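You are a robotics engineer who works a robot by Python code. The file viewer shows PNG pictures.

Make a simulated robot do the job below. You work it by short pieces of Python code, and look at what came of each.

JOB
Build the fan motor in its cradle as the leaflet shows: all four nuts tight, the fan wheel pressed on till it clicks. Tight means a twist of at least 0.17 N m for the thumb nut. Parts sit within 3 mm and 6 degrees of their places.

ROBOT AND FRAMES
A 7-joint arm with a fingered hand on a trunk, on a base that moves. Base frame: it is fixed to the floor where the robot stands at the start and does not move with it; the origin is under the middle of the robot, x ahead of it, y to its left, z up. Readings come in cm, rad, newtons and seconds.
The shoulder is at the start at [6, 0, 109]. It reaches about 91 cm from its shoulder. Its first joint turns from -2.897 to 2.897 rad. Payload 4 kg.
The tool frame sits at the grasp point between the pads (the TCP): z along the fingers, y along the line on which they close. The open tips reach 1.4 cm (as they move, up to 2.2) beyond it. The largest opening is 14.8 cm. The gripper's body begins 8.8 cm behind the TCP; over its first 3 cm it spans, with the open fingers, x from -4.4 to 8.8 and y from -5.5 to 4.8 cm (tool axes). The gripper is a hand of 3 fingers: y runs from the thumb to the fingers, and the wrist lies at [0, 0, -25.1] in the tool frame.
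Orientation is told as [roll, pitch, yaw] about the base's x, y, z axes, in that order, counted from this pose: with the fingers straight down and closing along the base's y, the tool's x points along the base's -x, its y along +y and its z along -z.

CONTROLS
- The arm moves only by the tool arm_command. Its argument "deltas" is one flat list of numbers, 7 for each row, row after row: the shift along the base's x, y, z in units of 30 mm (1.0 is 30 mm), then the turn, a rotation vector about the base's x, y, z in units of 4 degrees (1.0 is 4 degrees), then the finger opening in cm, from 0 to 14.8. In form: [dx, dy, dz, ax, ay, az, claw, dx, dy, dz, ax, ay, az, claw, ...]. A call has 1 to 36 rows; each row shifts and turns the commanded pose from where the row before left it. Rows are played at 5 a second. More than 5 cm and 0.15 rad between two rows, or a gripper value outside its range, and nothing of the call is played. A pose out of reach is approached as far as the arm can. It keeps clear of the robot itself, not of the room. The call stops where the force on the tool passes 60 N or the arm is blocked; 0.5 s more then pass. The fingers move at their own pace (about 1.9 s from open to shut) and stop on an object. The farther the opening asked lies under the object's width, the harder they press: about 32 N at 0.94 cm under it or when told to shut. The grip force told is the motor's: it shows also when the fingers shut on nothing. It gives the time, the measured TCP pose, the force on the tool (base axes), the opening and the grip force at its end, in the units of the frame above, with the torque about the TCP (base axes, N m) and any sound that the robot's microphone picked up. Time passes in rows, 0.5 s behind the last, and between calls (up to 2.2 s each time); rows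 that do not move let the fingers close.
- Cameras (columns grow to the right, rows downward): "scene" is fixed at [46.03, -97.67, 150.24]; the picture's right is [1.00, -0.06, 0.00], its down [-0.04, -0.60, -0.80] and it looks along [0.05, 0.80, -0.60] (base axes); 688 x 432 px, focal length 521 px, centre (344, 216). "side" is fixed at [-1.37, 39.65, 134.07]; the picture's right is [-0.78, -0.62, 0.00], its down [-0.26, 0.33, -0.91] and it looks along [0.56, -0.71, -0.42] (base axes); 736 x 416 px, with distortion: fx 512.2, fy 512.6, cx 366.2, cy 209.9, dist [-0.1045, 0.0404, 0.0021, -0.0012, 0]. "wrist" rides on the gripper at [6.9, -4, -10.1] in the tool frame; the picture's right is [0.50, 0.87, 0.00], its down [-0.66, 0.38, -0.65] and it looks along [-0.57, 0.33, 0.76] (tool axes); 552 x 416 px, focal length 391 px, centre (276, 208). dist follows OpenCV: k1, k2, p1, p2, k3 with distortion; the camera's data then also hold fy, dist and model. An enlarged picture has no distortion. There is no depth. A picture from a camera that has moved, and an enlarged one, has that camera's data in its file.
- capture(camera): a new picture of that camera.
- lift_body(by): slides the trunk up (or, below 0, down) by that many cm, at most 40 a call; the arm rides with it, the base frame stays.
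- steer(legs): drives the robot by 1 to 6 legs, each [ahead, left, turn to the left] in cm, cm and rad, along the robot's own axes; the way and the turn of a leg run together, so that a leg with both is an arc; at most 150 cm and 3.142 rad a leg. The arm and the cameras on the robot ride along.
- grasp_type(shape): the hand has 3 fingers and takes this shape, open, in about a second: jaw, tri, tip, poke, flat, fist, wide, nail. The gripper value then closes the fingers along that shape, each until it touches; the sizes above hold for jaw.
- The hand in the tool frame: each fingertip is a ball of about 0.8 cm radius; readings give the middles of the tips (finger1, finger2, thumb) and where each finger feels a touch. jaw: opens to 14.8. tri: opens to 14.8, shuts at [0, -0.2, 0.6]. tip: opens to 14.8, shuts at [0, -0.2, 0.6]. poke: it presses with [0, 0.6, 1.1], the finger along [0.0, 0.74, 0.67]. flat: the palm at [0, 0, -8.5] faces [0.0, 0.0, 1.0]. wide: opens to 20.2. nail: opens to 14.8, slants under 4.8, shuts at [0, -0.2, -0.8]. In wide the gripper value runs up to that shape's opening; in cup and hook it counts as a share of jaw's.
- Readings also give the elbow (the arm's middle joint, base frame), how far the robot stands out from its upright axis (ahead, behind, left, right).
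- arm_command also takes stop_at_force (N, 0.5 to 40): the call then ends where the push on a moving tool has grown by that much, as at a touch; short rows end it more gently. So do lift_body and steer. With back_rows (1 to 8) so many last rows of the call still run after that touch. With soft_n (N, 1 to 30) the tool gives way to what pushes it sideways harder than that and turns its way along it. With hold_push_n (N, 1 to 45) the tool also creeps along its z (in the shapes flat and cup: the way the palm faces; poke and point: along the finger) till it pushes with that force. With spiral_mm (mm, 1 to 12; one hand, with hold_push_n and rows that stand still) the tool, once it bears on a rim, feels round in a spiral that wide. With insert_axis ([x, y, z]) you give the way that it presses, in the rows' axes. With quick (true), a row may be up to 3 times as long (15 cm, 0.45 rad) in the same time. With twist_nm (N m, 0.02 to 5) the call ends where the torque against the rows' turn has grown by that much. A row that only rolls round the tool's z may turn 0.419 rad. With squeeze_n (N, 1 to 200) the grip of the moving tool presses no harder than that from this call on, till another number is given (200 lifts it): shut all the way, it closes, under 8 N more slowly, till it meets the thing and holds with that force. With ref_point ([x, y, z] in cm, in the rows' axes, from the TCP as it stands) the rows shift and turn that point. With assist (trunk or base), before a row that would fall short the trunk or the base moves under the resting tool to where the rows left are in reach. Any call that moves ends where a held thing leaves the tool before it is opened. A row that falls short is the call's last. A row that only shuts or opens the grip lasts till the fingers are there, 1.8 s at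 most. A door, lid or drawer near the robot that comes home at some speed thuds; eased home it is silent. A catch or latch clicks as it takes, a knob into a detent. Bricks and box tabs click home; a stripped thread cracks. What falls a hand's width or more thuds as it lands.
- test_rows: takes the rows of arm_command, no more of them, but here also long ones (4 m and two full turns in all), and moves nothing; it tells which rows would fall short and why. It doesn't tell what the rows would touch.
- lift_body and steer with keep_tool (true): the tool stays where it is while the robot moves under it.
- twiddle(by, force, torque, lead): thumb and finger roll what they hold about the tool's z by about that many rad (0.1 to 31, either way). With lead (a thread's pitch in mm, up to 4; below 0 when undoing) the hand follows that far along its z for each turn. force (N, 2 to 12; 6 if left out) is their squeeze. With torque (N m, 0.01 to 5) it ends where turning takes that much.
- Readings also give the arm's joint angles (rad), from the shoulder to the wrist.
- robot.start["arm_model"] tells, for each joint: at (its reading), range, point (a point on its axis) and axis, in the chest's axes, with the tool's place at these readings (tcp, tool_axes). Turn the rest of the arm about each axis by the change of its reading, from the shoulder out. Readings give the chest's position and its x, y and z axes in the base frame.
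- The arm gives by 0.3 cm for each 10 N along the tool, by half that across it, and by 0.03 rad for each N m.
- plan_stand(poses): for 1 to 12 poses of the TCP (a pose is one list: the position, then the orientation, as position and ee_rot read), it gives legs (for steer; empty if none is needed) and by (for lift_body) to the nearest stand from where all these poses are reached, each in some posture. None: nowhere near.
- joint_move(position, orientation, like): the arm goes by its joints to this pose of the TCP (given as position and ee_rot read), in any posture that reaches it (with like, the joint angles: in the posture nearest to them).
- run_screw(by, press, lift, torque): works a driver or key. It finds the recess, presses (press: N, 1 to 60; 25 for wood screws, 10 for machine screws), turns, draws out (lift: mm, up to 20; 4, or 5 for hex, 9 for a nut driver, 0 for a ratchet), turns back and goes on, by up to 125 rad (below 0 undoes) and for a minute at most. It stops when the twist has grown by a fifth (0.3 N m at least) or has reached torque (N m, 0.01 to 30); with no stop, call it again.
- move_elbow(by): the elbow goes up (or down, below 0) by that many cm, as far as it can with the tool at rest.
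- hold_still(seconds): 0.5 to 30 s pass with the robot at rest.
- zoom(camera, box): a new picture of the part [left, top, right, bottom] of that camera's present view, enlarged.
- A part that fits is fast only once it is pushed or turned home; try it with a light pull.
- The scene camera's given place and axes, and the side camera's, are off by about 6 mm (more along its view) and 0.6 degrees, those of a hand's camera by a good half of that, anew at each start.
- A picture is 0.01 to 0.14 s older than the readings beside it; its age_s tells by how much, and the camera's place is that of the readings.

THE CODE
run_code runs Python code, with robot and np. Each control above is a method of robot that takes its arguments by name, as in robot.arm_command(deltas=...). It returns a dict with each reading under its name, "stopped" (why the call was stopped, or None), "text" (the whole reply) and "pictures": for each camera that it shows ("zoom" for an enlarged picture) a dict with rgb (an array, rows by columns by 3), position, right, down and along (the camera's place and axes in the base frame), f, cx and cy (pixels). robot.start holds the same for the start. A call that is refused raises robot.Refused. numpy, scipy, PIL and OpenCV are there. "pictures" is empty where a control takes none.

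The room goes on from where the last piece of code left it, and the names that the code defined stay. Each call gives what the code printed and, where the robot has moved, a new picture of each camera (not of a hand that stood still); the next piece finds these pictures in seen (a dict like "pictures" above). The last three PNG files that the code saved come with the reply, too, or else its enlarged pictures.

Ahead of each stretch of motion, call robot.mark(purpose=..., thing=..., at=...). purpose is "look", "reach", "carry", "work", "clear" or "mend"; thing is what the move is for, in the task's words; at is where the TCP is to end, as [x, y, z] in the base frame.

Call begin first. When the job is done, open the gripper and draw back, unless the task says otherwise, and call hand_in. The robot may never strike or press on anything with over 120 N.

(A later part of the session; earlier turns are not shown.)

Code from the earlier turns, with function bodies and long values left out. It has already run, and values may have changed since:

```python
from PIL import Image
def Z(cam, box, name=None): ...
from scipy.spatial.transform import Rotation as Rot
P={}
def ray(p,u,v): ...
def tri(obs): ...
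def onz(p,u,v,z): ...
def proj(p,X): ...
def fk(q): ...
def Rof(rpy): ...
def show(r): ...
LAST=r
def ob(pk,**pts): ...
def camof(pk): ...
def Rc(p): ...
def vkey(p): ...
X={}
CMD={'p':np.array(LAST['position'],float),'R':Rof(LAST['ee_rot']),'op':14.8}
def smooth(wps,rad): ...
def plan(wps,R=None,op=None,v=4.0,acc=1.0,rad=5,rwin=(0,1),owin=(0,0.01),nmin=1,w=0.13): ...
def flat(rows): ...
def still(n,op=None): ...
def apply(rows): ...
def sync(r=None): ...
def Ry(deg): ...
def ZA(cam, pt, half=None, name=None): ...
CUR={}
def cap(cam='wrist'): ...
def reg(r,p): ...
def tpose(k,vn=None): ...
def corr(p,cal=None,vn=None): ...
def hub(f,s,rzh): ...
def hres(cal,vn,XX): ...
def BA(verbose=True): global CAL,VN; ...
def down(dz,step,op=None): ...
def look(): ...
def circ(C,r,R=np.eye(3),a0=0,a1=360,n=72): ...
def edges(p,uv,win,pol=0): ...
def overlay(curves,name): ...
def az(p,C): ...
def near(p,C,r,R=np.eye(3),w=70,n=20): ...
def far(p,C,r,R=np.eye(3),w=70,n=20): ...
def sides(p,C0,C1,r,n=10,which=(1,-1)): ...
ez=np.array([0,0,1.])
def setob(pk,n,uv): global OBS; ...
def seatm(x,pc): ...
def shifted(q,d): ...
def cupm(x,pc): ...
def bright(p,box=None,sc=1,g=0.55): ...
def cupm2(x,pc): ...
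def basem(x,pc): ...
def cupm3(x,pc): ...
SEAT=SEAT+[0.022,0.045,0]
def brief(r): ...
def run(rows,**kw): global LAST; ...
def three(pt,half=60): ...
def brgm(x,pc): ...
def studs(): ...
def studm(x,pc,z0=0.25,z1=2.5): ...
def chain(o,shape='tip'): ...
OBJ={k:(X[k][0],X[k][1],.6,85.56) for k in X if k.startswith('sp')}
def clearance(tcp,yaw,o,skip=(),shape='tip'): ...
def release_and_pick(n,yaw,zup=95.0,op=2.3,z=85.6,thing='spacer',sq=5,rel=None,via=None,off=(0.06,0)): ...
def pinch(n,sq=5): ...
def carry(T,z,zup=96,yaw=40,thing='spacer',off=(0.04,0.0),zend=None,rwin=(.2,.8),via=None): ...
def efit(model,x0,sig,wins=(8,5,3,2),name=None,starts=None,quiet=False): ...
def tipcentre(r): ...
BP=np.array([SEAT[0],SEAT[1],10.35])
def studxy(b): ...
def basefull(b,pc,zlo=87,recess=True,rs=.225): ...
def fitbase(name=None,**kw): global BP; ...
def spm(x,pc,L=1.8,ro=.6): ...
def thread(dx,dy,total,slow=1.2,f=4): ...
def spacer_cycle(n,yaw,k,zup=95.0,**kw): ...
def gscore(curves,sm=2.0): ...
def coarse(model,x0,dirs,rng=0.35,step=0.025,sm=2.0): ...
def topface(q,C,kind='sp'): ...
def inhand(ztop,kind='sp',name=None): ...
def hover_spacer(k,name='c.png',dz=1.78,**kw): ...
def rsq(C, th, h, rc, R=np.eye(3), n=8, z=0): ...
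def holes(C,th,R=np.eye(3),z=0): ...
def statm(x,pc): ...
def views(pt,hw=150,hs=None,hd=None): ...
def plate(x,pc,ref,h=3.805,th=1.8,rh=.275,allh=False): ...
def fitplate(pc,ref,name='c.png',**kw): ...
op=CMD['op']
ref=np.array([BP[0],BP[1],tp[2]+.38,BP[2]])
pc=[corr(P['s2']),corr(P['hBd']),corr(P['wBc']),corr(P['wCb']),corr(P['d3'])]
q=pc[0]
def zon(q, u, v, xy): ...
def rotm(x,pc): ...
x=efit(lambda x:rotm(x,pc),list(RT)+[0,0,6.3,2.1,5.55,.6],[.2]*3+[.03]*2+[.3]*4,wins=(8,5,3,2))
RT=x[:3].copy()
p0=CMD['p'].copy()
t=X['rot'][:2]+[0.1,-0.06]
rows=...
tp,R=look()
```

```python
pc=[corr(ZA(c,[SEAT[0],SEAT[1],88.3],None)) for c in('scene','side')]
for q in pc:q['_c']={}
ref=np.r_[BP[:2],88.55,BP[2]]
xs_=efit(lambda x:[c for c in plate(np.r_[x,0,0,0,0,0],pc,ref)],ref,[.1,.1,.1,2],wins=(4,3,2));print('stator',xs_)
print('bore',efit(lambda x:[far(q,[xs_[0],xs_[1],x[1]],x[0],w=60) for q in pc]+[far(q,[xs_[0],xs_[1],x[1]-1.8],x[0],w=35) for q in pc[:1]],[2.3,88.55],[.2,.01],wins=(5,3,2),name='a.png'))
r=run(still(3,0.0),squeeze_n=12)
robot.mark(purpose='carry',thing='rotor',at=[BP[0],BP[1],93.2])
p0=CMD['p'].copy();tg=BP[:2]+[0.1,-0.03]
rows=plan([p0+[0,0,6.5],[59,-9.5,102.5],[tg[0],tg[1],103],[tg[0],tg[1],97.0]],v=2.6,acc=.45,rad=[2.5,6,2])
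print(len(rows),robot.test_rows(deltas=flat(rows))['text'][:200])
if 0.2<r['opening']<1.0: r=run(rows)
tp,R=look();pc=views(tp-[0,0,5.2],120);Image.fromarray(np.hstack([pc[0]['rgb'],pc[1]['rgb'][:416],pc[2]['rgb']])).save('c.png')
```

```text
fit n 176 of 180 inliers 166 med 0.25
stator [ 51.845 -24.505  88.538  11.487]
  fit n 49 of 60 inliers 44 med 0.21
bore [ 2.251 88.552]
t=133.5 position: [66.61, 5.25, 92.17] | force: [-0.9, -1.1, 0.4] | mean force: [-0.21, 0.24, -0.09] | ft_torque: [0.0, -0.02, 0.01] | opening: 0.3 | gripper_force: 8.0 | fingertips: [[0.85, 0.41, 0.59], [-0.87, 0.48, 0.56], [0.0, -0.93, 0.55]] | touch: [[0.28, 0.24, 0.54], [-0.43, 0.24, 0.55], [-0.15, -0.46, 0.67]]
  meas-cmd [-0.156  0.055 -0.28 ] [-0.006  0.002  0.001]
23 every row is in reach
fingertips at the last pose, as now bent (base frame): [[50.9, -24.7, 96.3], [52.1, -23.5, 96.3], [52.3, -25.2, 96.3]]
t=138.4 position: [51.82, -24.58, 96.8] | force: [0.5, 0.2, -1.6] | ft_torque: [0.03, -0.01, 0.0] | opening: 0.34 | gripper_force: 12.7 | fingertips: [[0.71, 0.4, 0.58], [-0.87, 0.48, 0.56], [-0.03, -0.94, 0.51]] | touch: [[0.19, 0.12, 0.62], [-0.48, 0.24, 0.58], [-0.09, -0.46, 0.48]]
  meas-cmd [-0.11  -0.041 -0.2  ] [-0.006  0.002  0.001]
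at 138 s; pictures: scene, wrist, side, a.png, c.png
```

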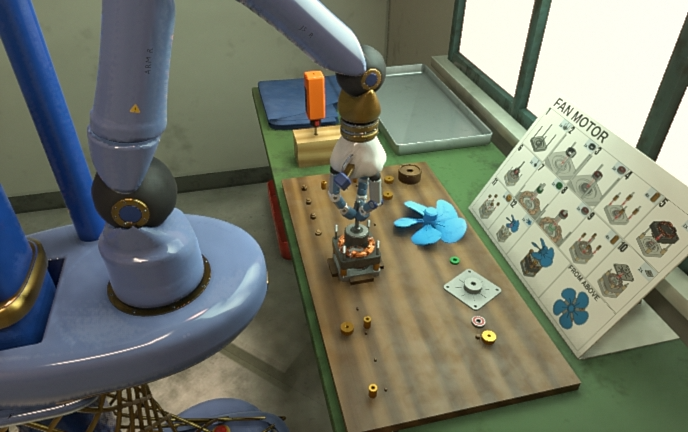

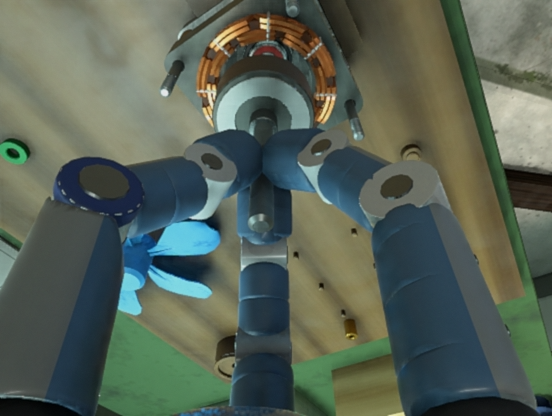

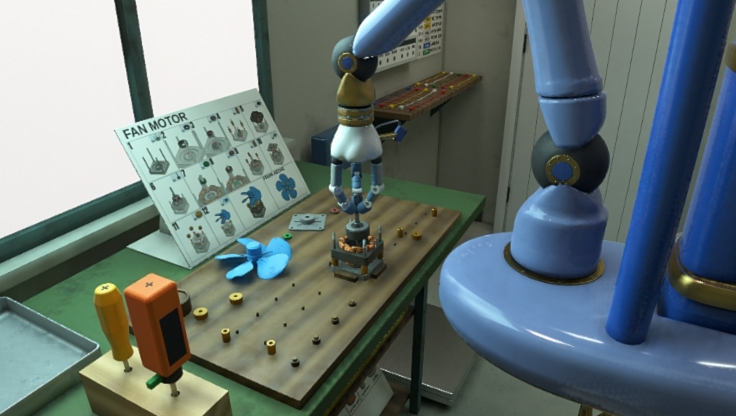

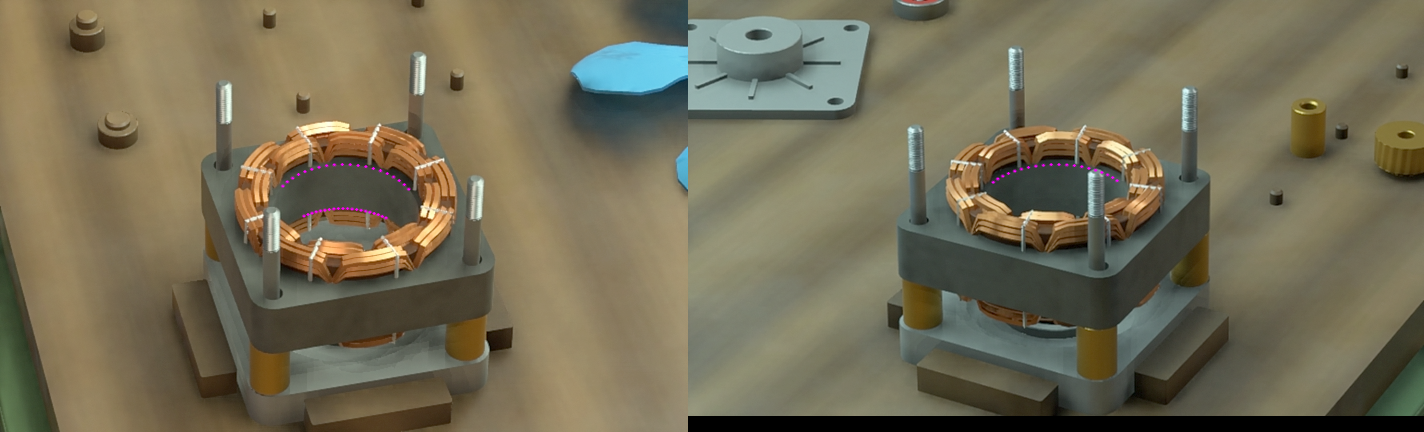

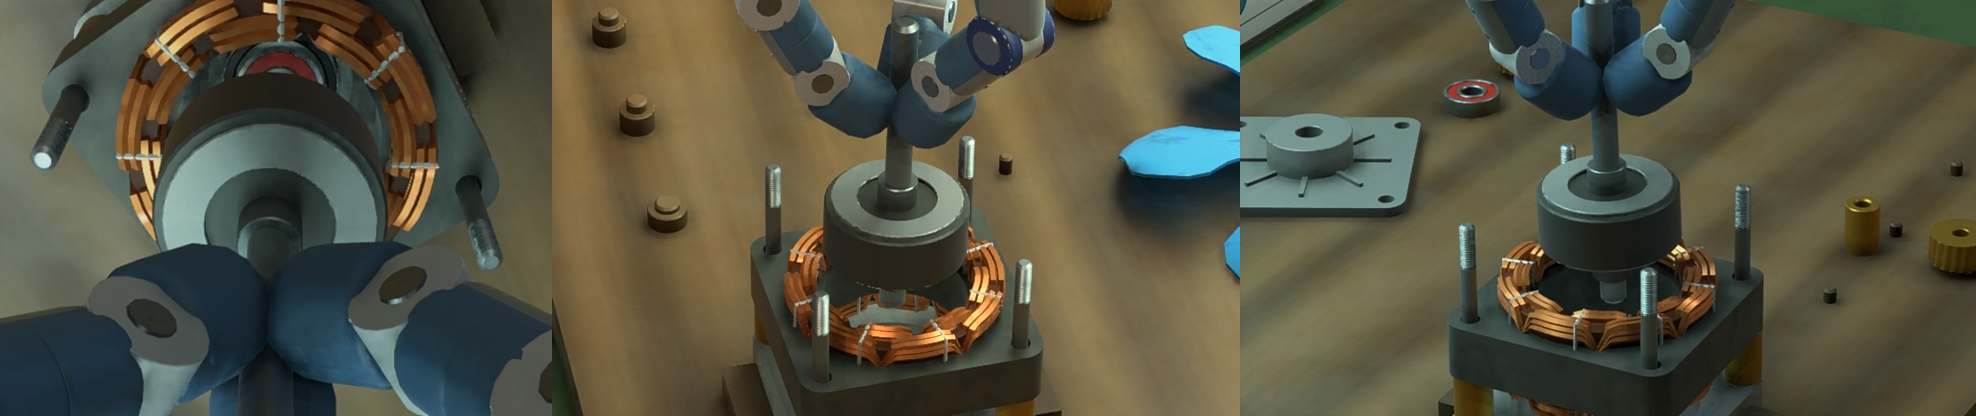

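```python
def rotm(x,pc):
    # x: centre of the upper end ring, tilt, core radius, core top, core bottom, shaft bottom
    Rr=Rot.from_rotvec([x[3],x[4],0]).as_matrix();C=np.array(x[:3]);n=Rr[:,2];o=[]
    for q in pc:
        o+=[near(q,C,2.0,Rr,90,24),(q,circ(C,x[9],Rr,n=30)),near(q,C-x[7]*n,x[5],Rr,75,24)]+sides(q,C-.35*n,C-1.8*n,x[5],8)+sides(q,C+1.1*n,C+2.4*n,.4,8)+sides(q,C+5.0*n,C+5.9*n,.4,6)
        o+=[near(q,C-x[8]*n,.33,Rr,60,8)]+sides(q,C-(x[8]-.15)*n,C-(x[8]-.5)*n,.4,4)
    return o
x=efit(lambda x:rotm(x,pc[1:]),[BP[0],BP[1],tp[2]-4.42,0,0,2.15,.2,2.0,4.0,1.15],[.3]*3+[.05]*2+[.1,.1,.2,.3,.2],wins=(8,5,3,2),name='c.png',starts=[[0,0,0],[-.1,-.1,0],[-.15,0,0,0,.02],[0,-.15,0]]);print(x)
n=Rot.from_rotvec([x[3],x[4],0]).as_matrix()[:,2];print('core bottom',x[:3]-2*n-np.r_[BP[:2],0],'shaft end',x[:3]-x[8]*n-np.r_[BP[:2],0],'tp',tp)
```

```text
fit n 257 of 276 inliers 236 med 0.27
[ 51.868 -24.581  92.441  -0.033   0.02    2.187   0.2     1.816   4.011   1.194]
core bottom [-0.002 -0.137 90.443] shaft end [-0.043 -0.203 88.434] tp [ 51.811 -24.603  96.848]
at 138 s; pictures: c.png
```

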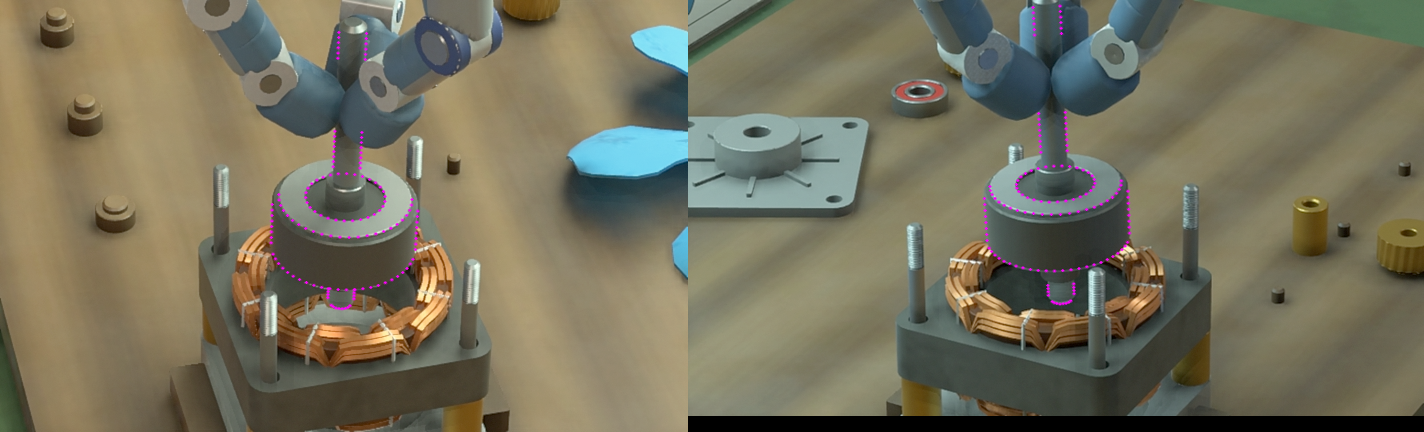

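```python
def righten(x,tp,target,dz,n=4):
    rv=-np.array([x[3],x[4],0.]);d=np.cross(rv,tp-x[:3])+np.r_[np.array(target)-x[:2],0];d[2]=0
    return [list(np.r_[d/3/2+[0,0,-dz*0.1/3],rv/np.radians(4)/2,CMD['op']])]*2+down(dz*.8,dz*.8/n)
TC=(BP[:2]+xs_[:2])/2
r=run(righten(x,tp,TC,1.5),stop_at_force=3)
tp,R=look();pc=views(tp-[0,0,4.2],120)
def rotm2(x,pc):
    Rr=Rot.from_rotvec([x[3],x[4],0]).as_matrix();C=np.array(x[:3]);n=Rr[:,2];o=[]
    for q in pc:
        o+=[near(q,C,2.0,Rr,90,24),(q,circ(C,1.194,Rr,n=30))]+sides(q,C-.35*n,C-1.1*n,2.187,8)+sides(q,C+1.1*n,C+2.4*n,.4,8)+sides(q,C+5.0*n,C+5.9*n,.4,8)
    return o
x=efit(lambda x:rotm2(x,pc[1:]),[TC[0],TC[1],tp[2]-4.42,0,0],[.3]*3+[.05]*2,wins=(8,5,3,2),name='c.png',starts=[[0,0,0],[-.1,-.1,0],[.1,.1,0]]);print(x)
n=Rot.from_rotvec([x[3],x[4],0]).as_matrix()[:,2];print('core bottom',x[:3]-1.82*n-np.r_[TC,0],'shaft end',x[:3]-4*n-np.r_[TC,0],'tp',tp)
```

```text
t=140.1 position: [51.71, -24.59, 95.24] | force: [-0.4, -0.2, -1.9] | ft_torque: [-0.02, 0.02, -0.02] | opening: 0.32 | gripper_force: 12.0 | fingertips: [[0.71, 0.4, 0.58], [-0.87, 0.48, 0.56], [-0.03, -0.94, 0.51]] | touch: [[0.24, 0.2, 0.62], [-0.47, 0.14, 0.66], [-0.02, -0.43, 0.51]]
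  meas-cmd [-0.1    0.021 -0.26 ] [-0.001  0.004 -0.001]
  fit n 193 of 204 inliers 188 med 0.26
[ 51.823 -24.441  90.896  -0.004  -0.007]
core bottom [-0.001  0.058 89.076] shaft end [ 0.015  0.048 86.896] tp [ 51.7   -24.566  95.251]
at 140 s; pictures: scene, wrist, side, c.png
```

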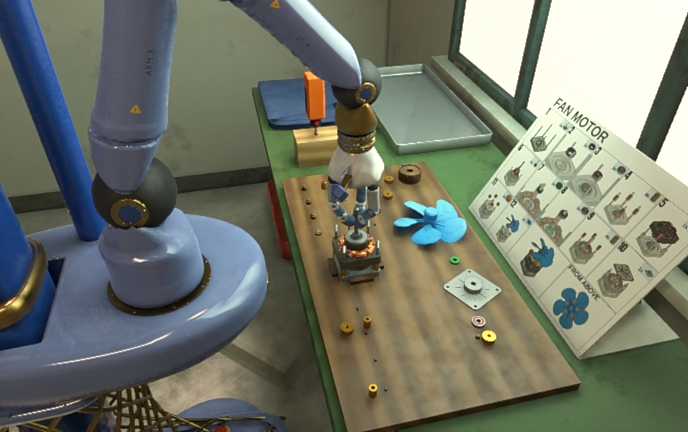

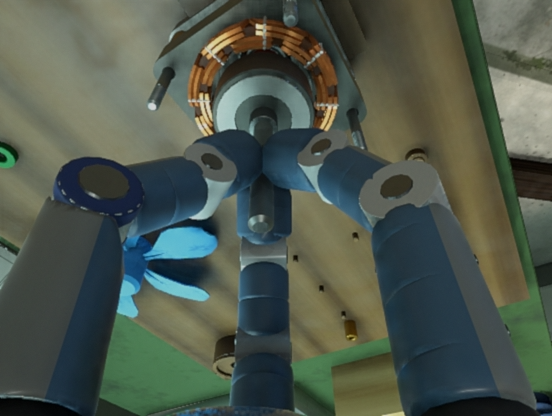

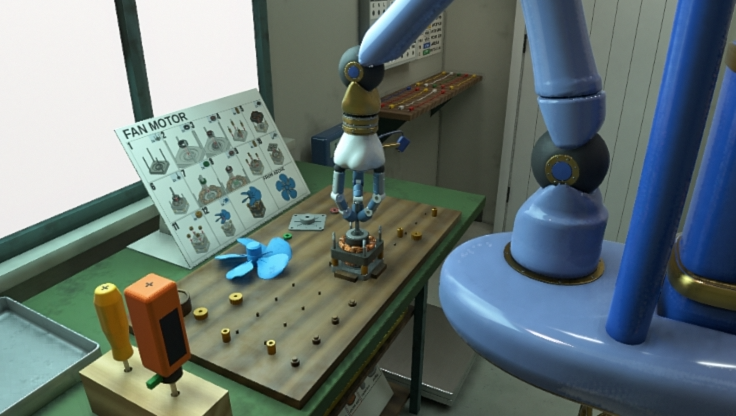

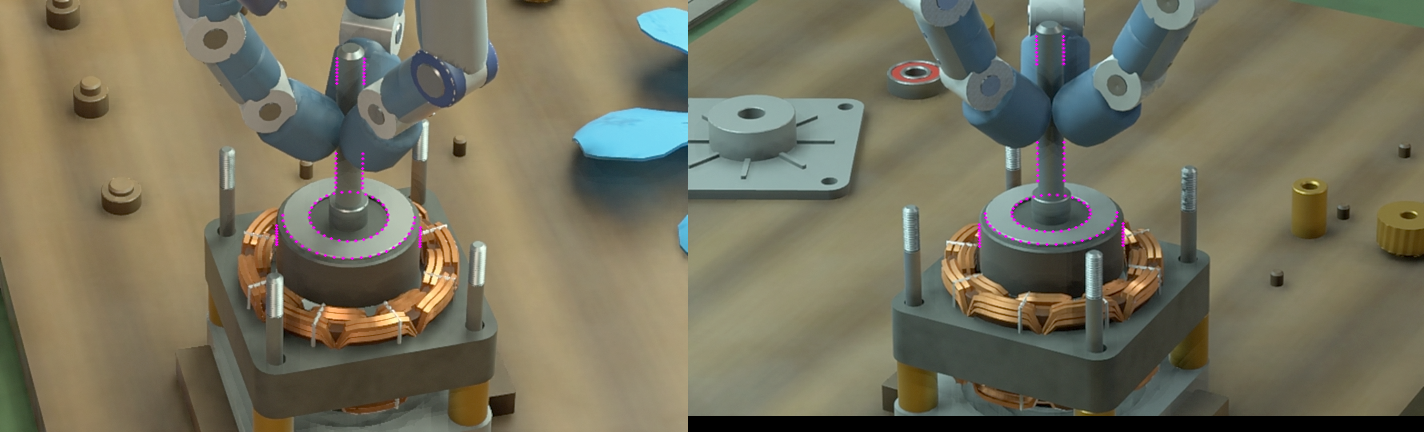

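```python
r=run([[0,-0.045/3,-0.1/3,0,0,0,0]]+down(2.7,.15),stop_at_force=5)
tp,R=look();pc=views(tp-[0,0,3.2],120)
def rotm3(x,pc):
    Rr=Rot.from_rotvec([x[3],x[4],0]).as_matrix();C=np.array(x[:3]);n=Rr[:,2];o=[]
    for q in pc:
        o+=[far(q,C,2.0,Rr,70,24),far(q,C,1.194,Rr,110,30)]+sides(q,C+1.1*n,C+2.4*n,.4,8)+sides(q,C+5.0*n,C+5.9*n,.4,8)+[(q,circ(C+6.2*n,.28,Rr,n=12))]
    return o
x=efit(lambda x:rotm3(x,pc[1:]),[TC[0],TC[1],tp[2]-4.36,0,0],[.3]*3+[.05]*2,wins=(6,4,2),name='c.png');print(x,tp)
```

```text
t=144.4 position: [51.6, -24.58, 93.04] | force: [0.7, 0.5, -0.7] | ft_torque: [0.0, -0.03, 0.02] | opening: 0.32 | gripper_force: 12.1 | fingertips: [[0.71, 0.4, 0.58], [-0.87, 0.48, 0.56], [-0.03, -0.94, 0.51]] | touch: [[0.21, 0.22, 0.68], [-0.51, 0.2, 0.62], [-0.09, -0.44, 0.48]] | stopped in row 19: the force on the tool changed by as much as was asked; the commanded pose now lies on the row's line, as far along as the tool got
  meas-cmd [-0.21   0.076  0.34 ] [-0.     0.003  0.002]
  fit n 169 of 196 inliers 148 med 0.27
[ 51.793 -24.518  88.687  -0.007  -0.026] [ 51.602 -24.574  92.996]
at 144 s; pictures: scene, wrist, side, c.png
```

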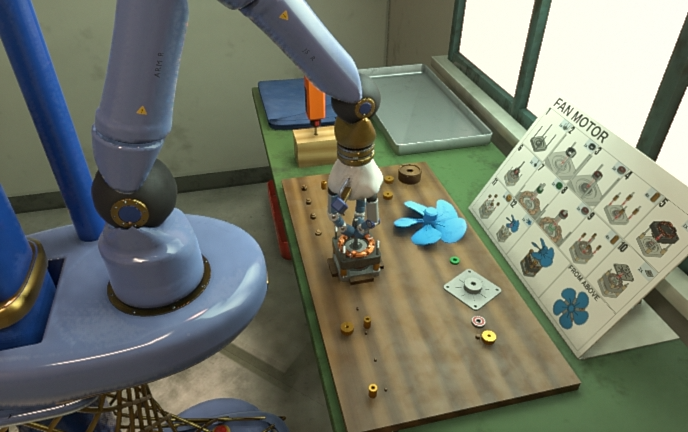

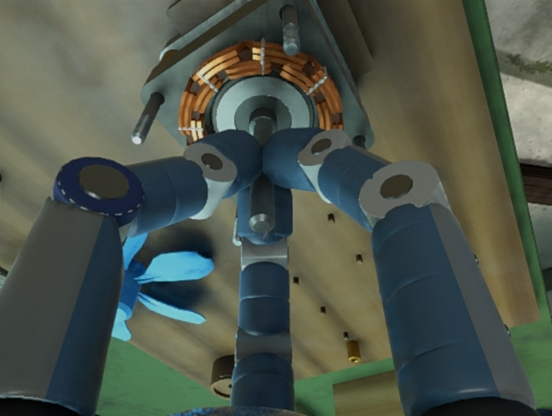

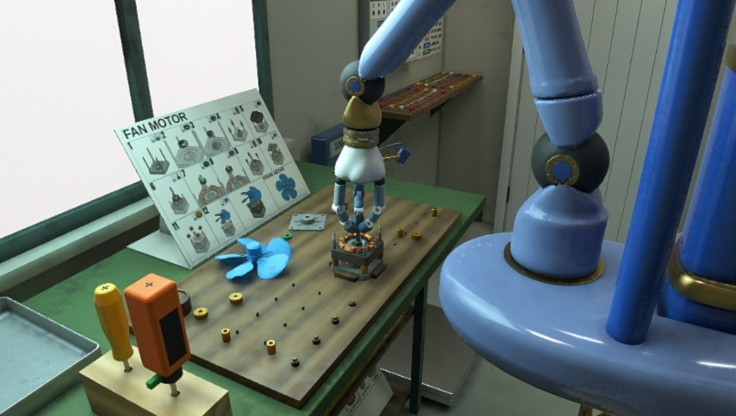

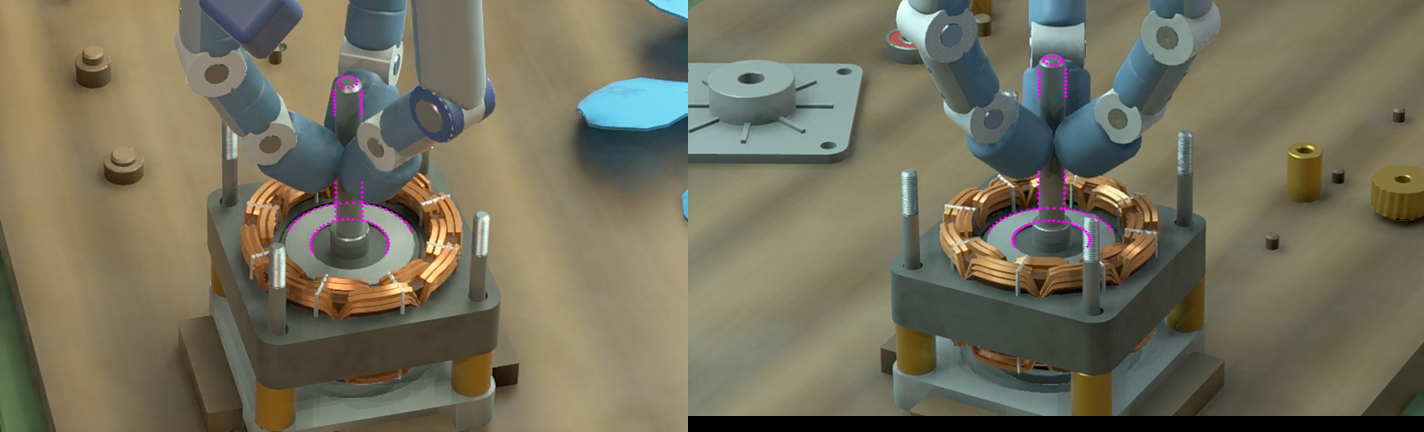

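```python
pg=[corr(P['s6']),corr(P['d4']),corr(P['d5']),corr(P['w0c'])]
for q in pg:q['_c']={}
def ringm(x,pc):
    o=[]
    for q in pc: o+=[(q,circ(x[:3],x[3],n=30)),(q,circ(x[:3],x[5],n=20)),near(q,x[:3]-x[4]*ez,x[3])]
    return o
xg=efit(lambda x:ringm(x,pg),list(X['green'])+[.85,.6,.42],[.2]*6,wins=(5,3,2));print(xg)
for k in [k for k in OBJ if k.startswith('stator')]: OBJ.pop(k)
for n,o in(('green',2.7),('brg2',3.2)):
    print(n,[(y,clearance([*X[n][:2],83.72],y,o,(n,),'nail')) for y in range(-40,81,10)])
```

```text
fit n 280 of 280 inliers 279 med 0.26
[ 70.774 -24.434  84.315   0.882   0.544   0.399]
green [(-40, (-1.0, 'fan')), (-30, (-1.0, 'fan')), (-20, (-1.0, 'fan')), (-10, (-0.86, 'fan')), (0, (-0.06, 'lid00.25')), (10, (-0.16, 'lid00.25')), (20, (-0.25, 'lid00.12')), (30, (-0.29, 'lid00.00')), (40, (-1.0, 'fan')), (50, (-1.0, 'fan')), (60, (-1.0, 'fan')), (70, (-1.0, 'fan')), (80, (-1.0, 'fan'))]
brg2 [(-40, (0.02, 'peg12')), (-30, (-0.4, 'peg12')), (-20, (-0.51, 'peg12')), (-10, (-0.81, 'nut4')), (0, (-1.0, 'nut4')), (10, (-1.0, 'nut4')), (20, (-1.0, 'nut4')), (30, (-0.74, 'nut4')), (40, (-0.31, 'lid20.00')), (50, (-0.32, 'lid20.00')), (60, (-0.32, 'lid20.00')), (70, (-0.25, 'lid20.00')), (80, (0.02, 'peg12'))]
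at 144 s; pictures: none, as the robot has not moved
```

```python
robot.mark(purpose='clear',thing='rotor',at=[56,-24.5,98])
r=run([[0.12/3,0.0,0,0,0,0,0],[0,0,0,0,0,0,2.2]])
p0=CMD['p'].copy()
r=run(plan([[p0[0],p0[1],98.3],[58,-24.5,98.3]],R=Ry(25),v=3,acc=.8,rad=1.5,rwin=(.4,1)))
X['green']=xg[:3].copy();S=X['green']
robot.mark(purpose='reach',thing='green ring',at=[S[0],S[1],83.75])
robot.grasp_type(shape='nail');CMD['op']=14.8
t=S[:2]+[0.12,-0.03]
r=run(plan([[t[0],t[1],97],[t[0],t[1],84.6]],R=Ry(2),op=2.8,v=2.2,acc=.5,rad=5,rwin=(0,.6)))
tp,R=look();print(tp-S);ZA('wrist',S,130,'a.png');ZA('scene',S,None,'b.png');ZA('side',S,None,'c.png');
```

```text
t=145.9 position: [51.75, -24.62, 93.06] | force: [0.2, -0.4, -0.5] | ft_torque: [-0.03, -0.01, 0.03] | opening: 2.17 | gripper_force: 0.1 | fingertips: [[1.58, 0.95, 0.62], [-1.63, 0.85, 0.61], [0.07, -1.92, 0.58]]
  meas-cmd [-0.18   0.036  0.02 ] [-0.     0.003  0.002]
t=147.9 position: [57.84, -24.46, 98.28] | force: [-0.8, -0.3, 0.6] | ft_torque: [0.0, 0.01, 0.0] | opening: 2.16 | gripper_force: 0.2 | fingertips: [[1.58, 0.95, 0.62], [-1.63, 0.85, 0.61], [0.07, -1.92, 0.58]]
  meas-cmd [-0.16  0.04 -0.02] [ 0.     0.004 -0.002]
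t=152.3 position: [70.78, -24.31, 84.44] | force: [-0.3, 0.5, 0.6] | ft_torque: [-0.01, -0.01, 0.01] | opening: 2.89 | gripper_force: 0.1 | fingertips: [[1.9, 1.13, -0.77], [-1.91, 1.08, -0.74], [0.02, -2.14, -0.85]]
  meas-cmd [-0.114  0.154 -0.16 ] [-0.004  0.002  0.001]
[-0.057  0.123  0.149]
at 152 s; pictures: scene, wrist, side, a.png, b.png, c.png
```

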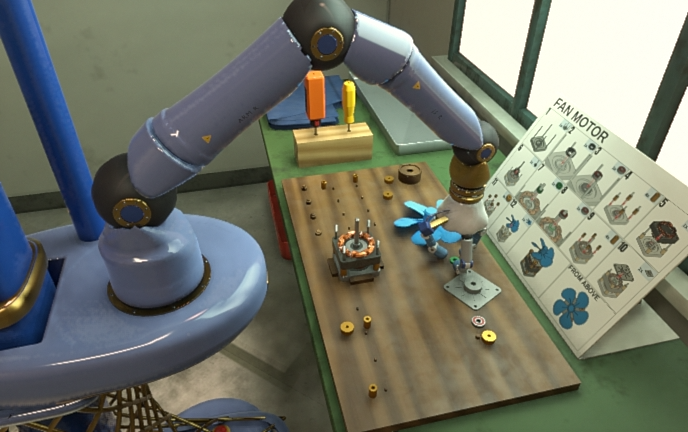

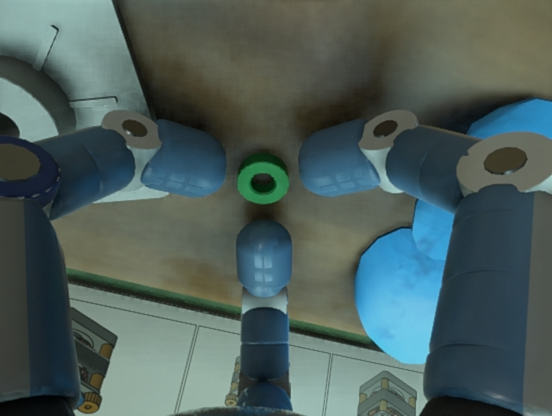

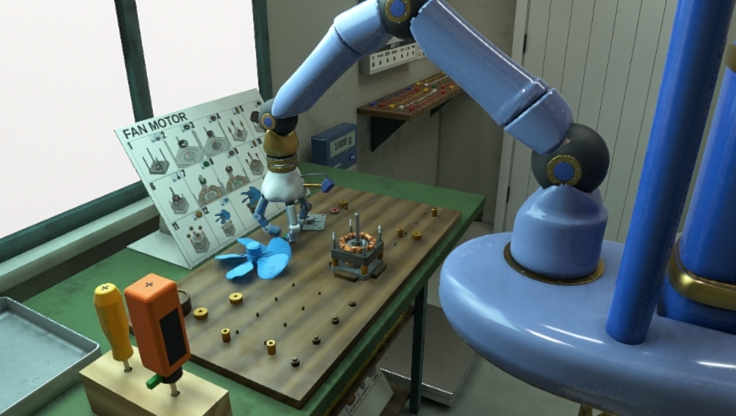

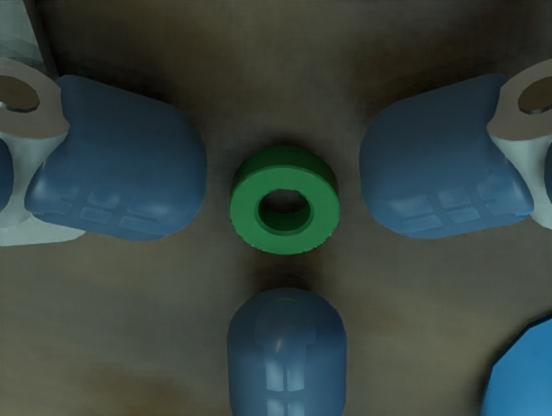

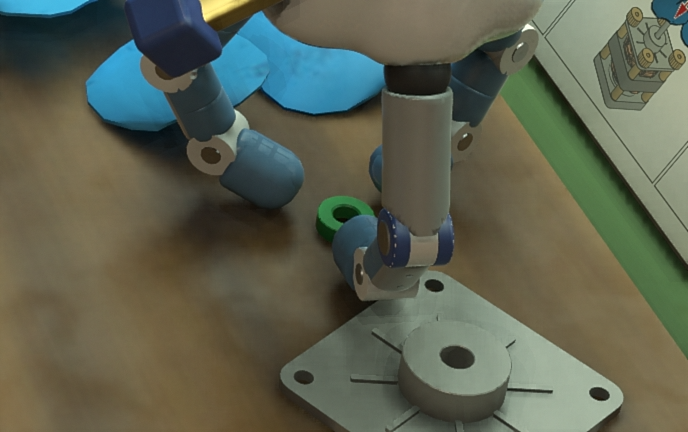

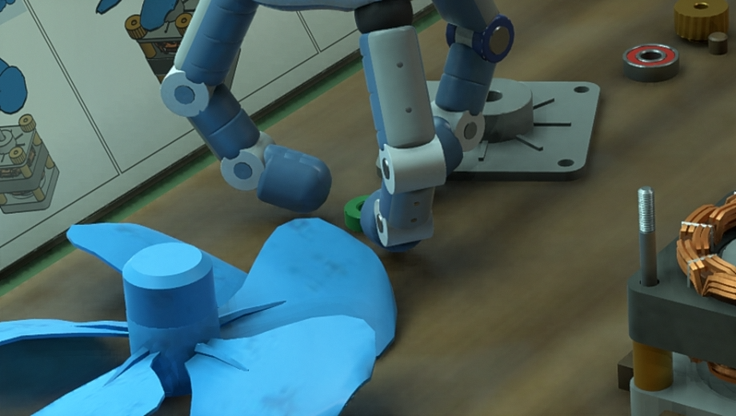

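```python
SH=np.array([TC[0],TC[1],94.88,0,0])
def shaftm(x,pc,zlo=4.6):
    Rr=Rot.from_rotvec([x[3],x[4],0]).as_matrix();T=np.array(x[:3]);n=Rr[:,2];o=[]
    for q in pc: o+=sides(q,T-.3*n,T-zlo*n,.4,24)+[(q,circ(T,.27,Rr,n=14)),far(q,T-.05*n,.32,Rr,60,8)]
    return o
def fitshaft(name=None,zlo=4.6):
    global SH
    pc=[corr(ZA(c,[TC[0],TC[1],91],None)) for c in('scene','side')]
    for q in pc:q['_c']={}
    SH=efit(lambda x:shaftm(x,pc,zlo),SH,[.2,.2,.1,.03,.03],wins=(6,4,2),name=name,starts=[[0,0,0],[.1,0,0],[-.1,0,0],[0,.1,0],[0,-.1,0]]);print('shaft',SH);return SH
fitshaft('a.png');fitbase(None,zlo=89.6,recess=False)
r=run([[0.03/3,-0.1/3,-0.25/3,0,0,0,2.8]]+down(0.25,.25)+down(.24,.12),stop_at_force=3)
r=run(still(5,0.0),squeeze_n=2.5,hold_push_n=3)
tp,R=look();print(tp);pw=corr(ZA('wrist',tp+[0,0,.5],60,'b.png'))
```

```text
fit n 138 of 140 inliers 134 med 0.28
shaft [ 51.883 -24.542  94.922   0.008   0.004]
  fit n 221 of 224 inliers 200 med 0.45
base [ 51.838 -24.505  10.527]
t=153.5 position: [70.82, -24.51, 83.78] | force: [0.9, -0.1, -0.1] | ft_torque: [-0.01, -0.01, 0.01] | opening: 2.89 | gripper_force: 0.0 | fingertips: [[1.9, 1.13, -0.77], [-1.91, 1.08, -0.74], [0.02, -2.14, -0.85]]
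  meas-cmd [-0.104  0.054 -0.08 ] [-0.004 -0.     0.001]
t=156.3 position: [70.8, -24.52, 83.73] | force: [-1.0, -0.5, 2.8] | mean force: [-0.46, 0.8, 2.5] | ft_torque: [0.04, -0.03, 0.03] | opening: 1.57 | gripper_force: 2.6 | fingertips: [[1.28, 0.69, -0.87], [-1.34, 0.73, -0.9], [0.0, -1.46, -0.93]] | touch: [[0.92, 0.48, -0.47], [-0.93, 0.53, -0.63], [-0.09, -0.83, -0.72]]
  meas-cmd [-0.124  0.044 -0.13 ] [-0.004 -0.     0.001]
[ 70.799 -24.558  83.712]
at 156 s; pictures: scene, wrist, side, a.png, b.png
```

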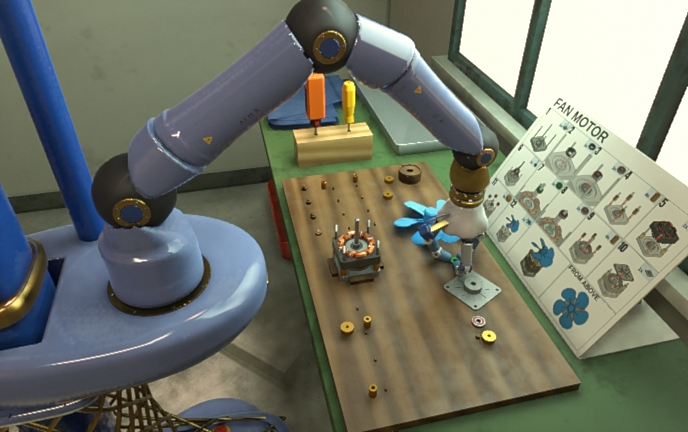

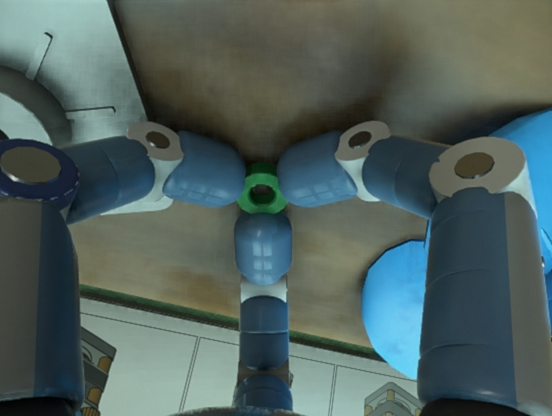

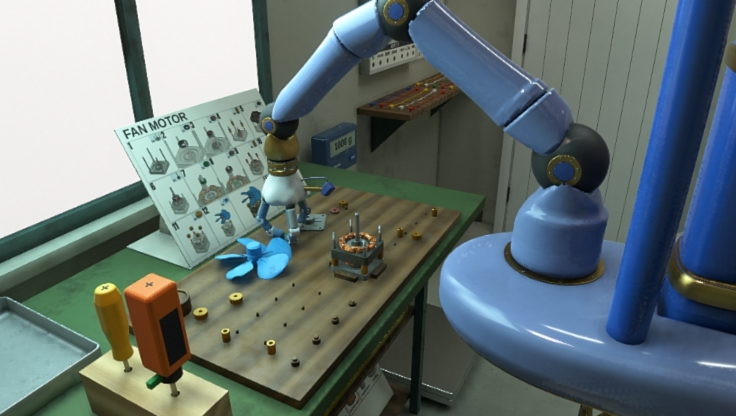

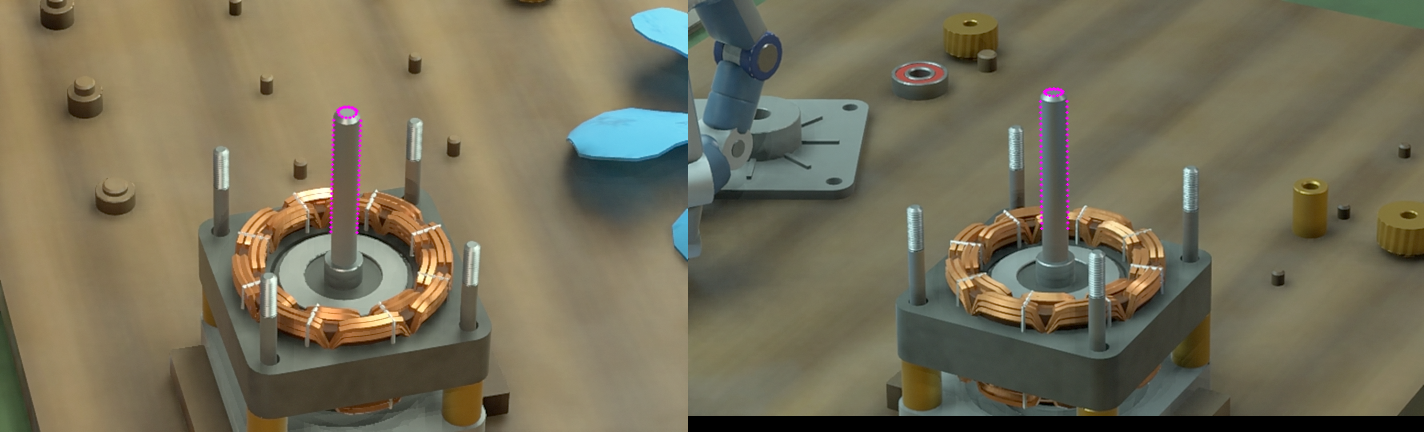

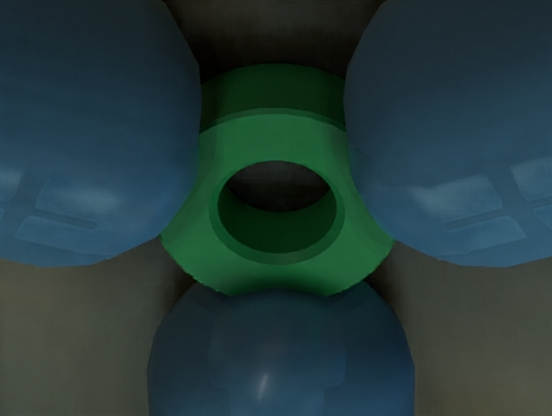

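```python
def grm(x,pc):
    Rr=Rot.from_rotvec([x[3],x[4],0]).as_matrix();C=np.array(x[:3]);n=Rr[:,2];o=[]
    for i,q in enumerate(pc):
        if i==0:
            q=shifted(q,x[5:8]);o+=[near(q,C+.55*n,.84,Rr,30,10),far(q,C+.55*n,.48,Rr,90,14),far(q,C+.5*n,.42,Rr,90,14),near(q,C+.5*n,.43,Rr,60,14),near(q,C+.04*n,.89,Rr,30,10),far(q,C+.04*n,.42,Rr,50,10)]
        else: o+=[near(q,C+.53*n,.87,Rr,30,8),(q,circ(C+.52*n,.44,Rr,n=20)),near(q,C+.04*n,.89,Rr,30,8)]
    return o
pw['_c']={}
x0=coarse(lambda x:grm(np.r_[x,0,0,0,0,0],[pw]),np.r_[tp[:2],83.76],[[1,0,0],[0,1,0]],.3,.03);h=R.T@(x0-tp);print(h)
robot.mark(purpose='carry',thing='green ring',at=[SH[0],SH[1],90])
p0=CMD['p'].copy();tg=SH[:2]+[0.13,-0.03]-(Ry(40.4)@h)[:2]
r=run(plan([[p0[0],p0[1],97.5],[tg[0],tg[1],98.0],[tg[0],tg[1],95.65]],R=Ry(40.4),v=3.2,acc=.7,rad=[6,2],rwin=(.15,.85)))
tp,R=look();pc=three(tp+[0,0,0],60)
def hover_ring(model,tp,R,h,name='c.png',zb=0.0):
    c=tp+R@h*[1,1,0]+[0,0,zb]
    x0=coarse(lambda x:model(np.r_[x,0,0,0,0,0],pc[:1]),c,[[1,0,0],[0,1,0]],.3,.03)
    xf=efit(lambda x:model(np.r_[x,0,0,0,0,0],pc)[len(model(np.r_[x,0,0,0,0,0],pc[:1])):],x0,[.2]*3,wins=(5,3,2),starts=[[a,b,c] for a in(-.08,.08) for b in(-.08,.08) for c in(-.1,.05)])
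    T=SH[:3];n=Rot.from_rotvec([SH[3],SH[4],0]).as_matrix()[:,2]
    x=efit(lambda x:model(x,pc)+sides(shifted(pc[0],x[5:8]),T-1.0*n,T-2.2*n,.4,8),np.r_[xf,0,0,xf-x0],[.1]*3+[.1]*2+[.12]*3,wins=(8,5,3,2),name=name)
    print('fixed only',xf-T,'ring',x,'off',x[:3]-T);return x
x=hover_ring(grm,tp,R,h)
```

```text
[ 0.031 -0.029 -0.048]
t=159.0 position: [59.04, -24.56, 97.46] | force: [-0.4, 0.6, 0.5] | ft_torque: [0.0, 0.02, 0.01] | opening: 0.43 | gripper_force: 0.0 | fingertips: [[0.94, 0.53, -0.79], [-0.91, 0.6, -0.76], [0.04, -1.01, -0.85]] | heard: thud | stopped in row 12: the held thing left the tool; the commanded pose is now the measured one
  meas-cmd [ 7.022 -0.03   1.81 ] [ 0.003 -0.002 -0.112]
  fit n 54 of 72 inliers 48 med 0.27
  fit n 70 of 160 inliers 57 med 0.45
fixed only [6.636 0.181 2.744] ring [ 58.474 -24.194  97.602   0.016   0.179  -0.186   0.081   0.133] off [6.591 0.348 2.68 ]
at 159 s; pictures: scene, wrist, side, c.png
```

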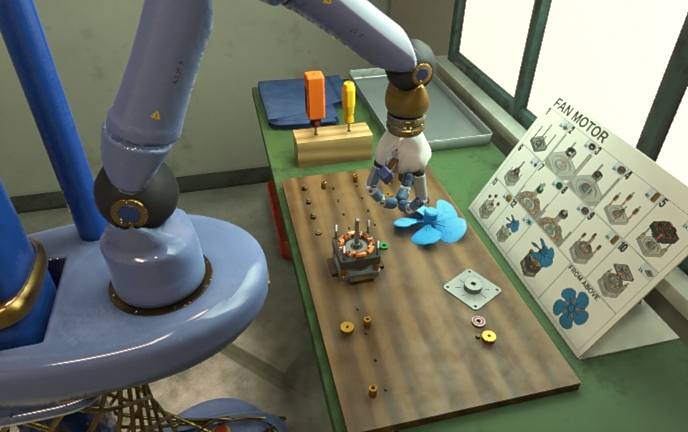

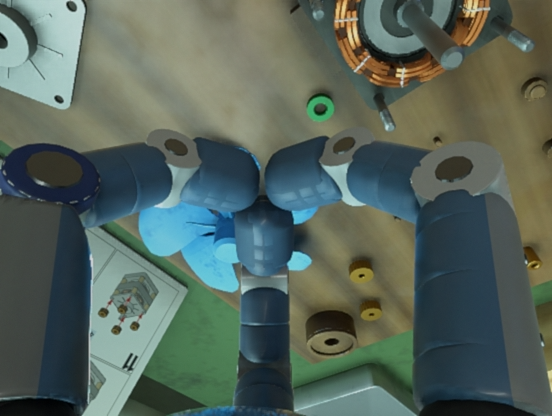

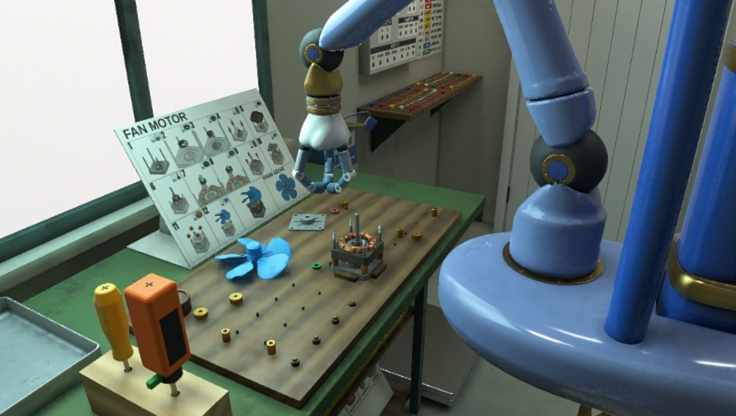

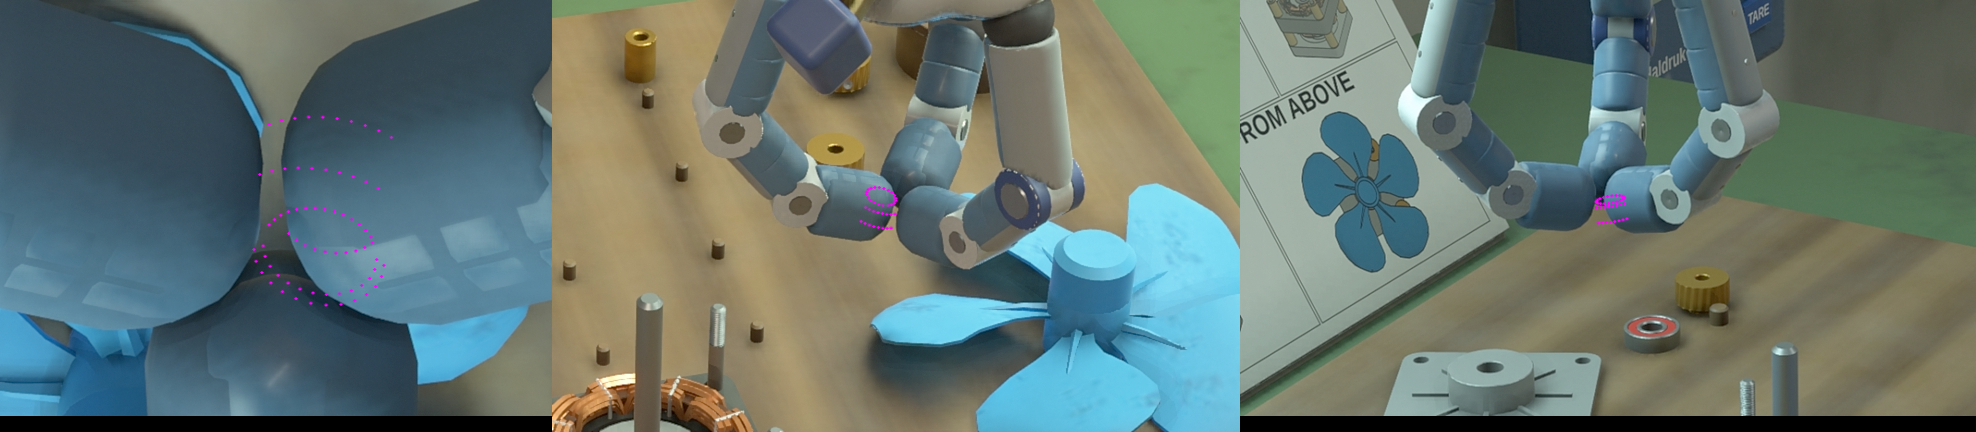

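```python
sync();CMD['R']=Rof([0,0,LAST['ee_rot'][2]])
tp,R=look();g0=onz(corr(CUR['wrist']),320,109,84.31);print(g0)
pg=[corr(ZA('wrist',g0,70)),corr(ZA('scene',g0+[3,2,1],70,'a.png')),corr(ZA('side',g0+[3,2,1],75,'b.png'))]
for q in pg:q['_c']={}
xg=efit(lambda x:ringm(np.r_[x,.885,.545,.41],pg[1:]),g0,[.3]*3,wins=(8,5,3,2));print(xg)
Z('wrist',[130,60,400,300],'c.png');fitbase(None,zlo=89.6,recess=False);fitshaft()
```

```text
[ 57.699 -19.581  84.31 ]
  fit n 138 of 140 inliers 136 med 0.21
[ 57.77  -19.502  84.303]
  fit n 219 of 224 inliers 199 med 0.43
base [ 51.836 -24.515  10.513]
  fit n 140 of 140 inliers 138 med 0.3
shaft [ 51.879 -24.551  94.925   0.009   0.003]
at 159 s; pictures: a.png, b.png, c.png
```

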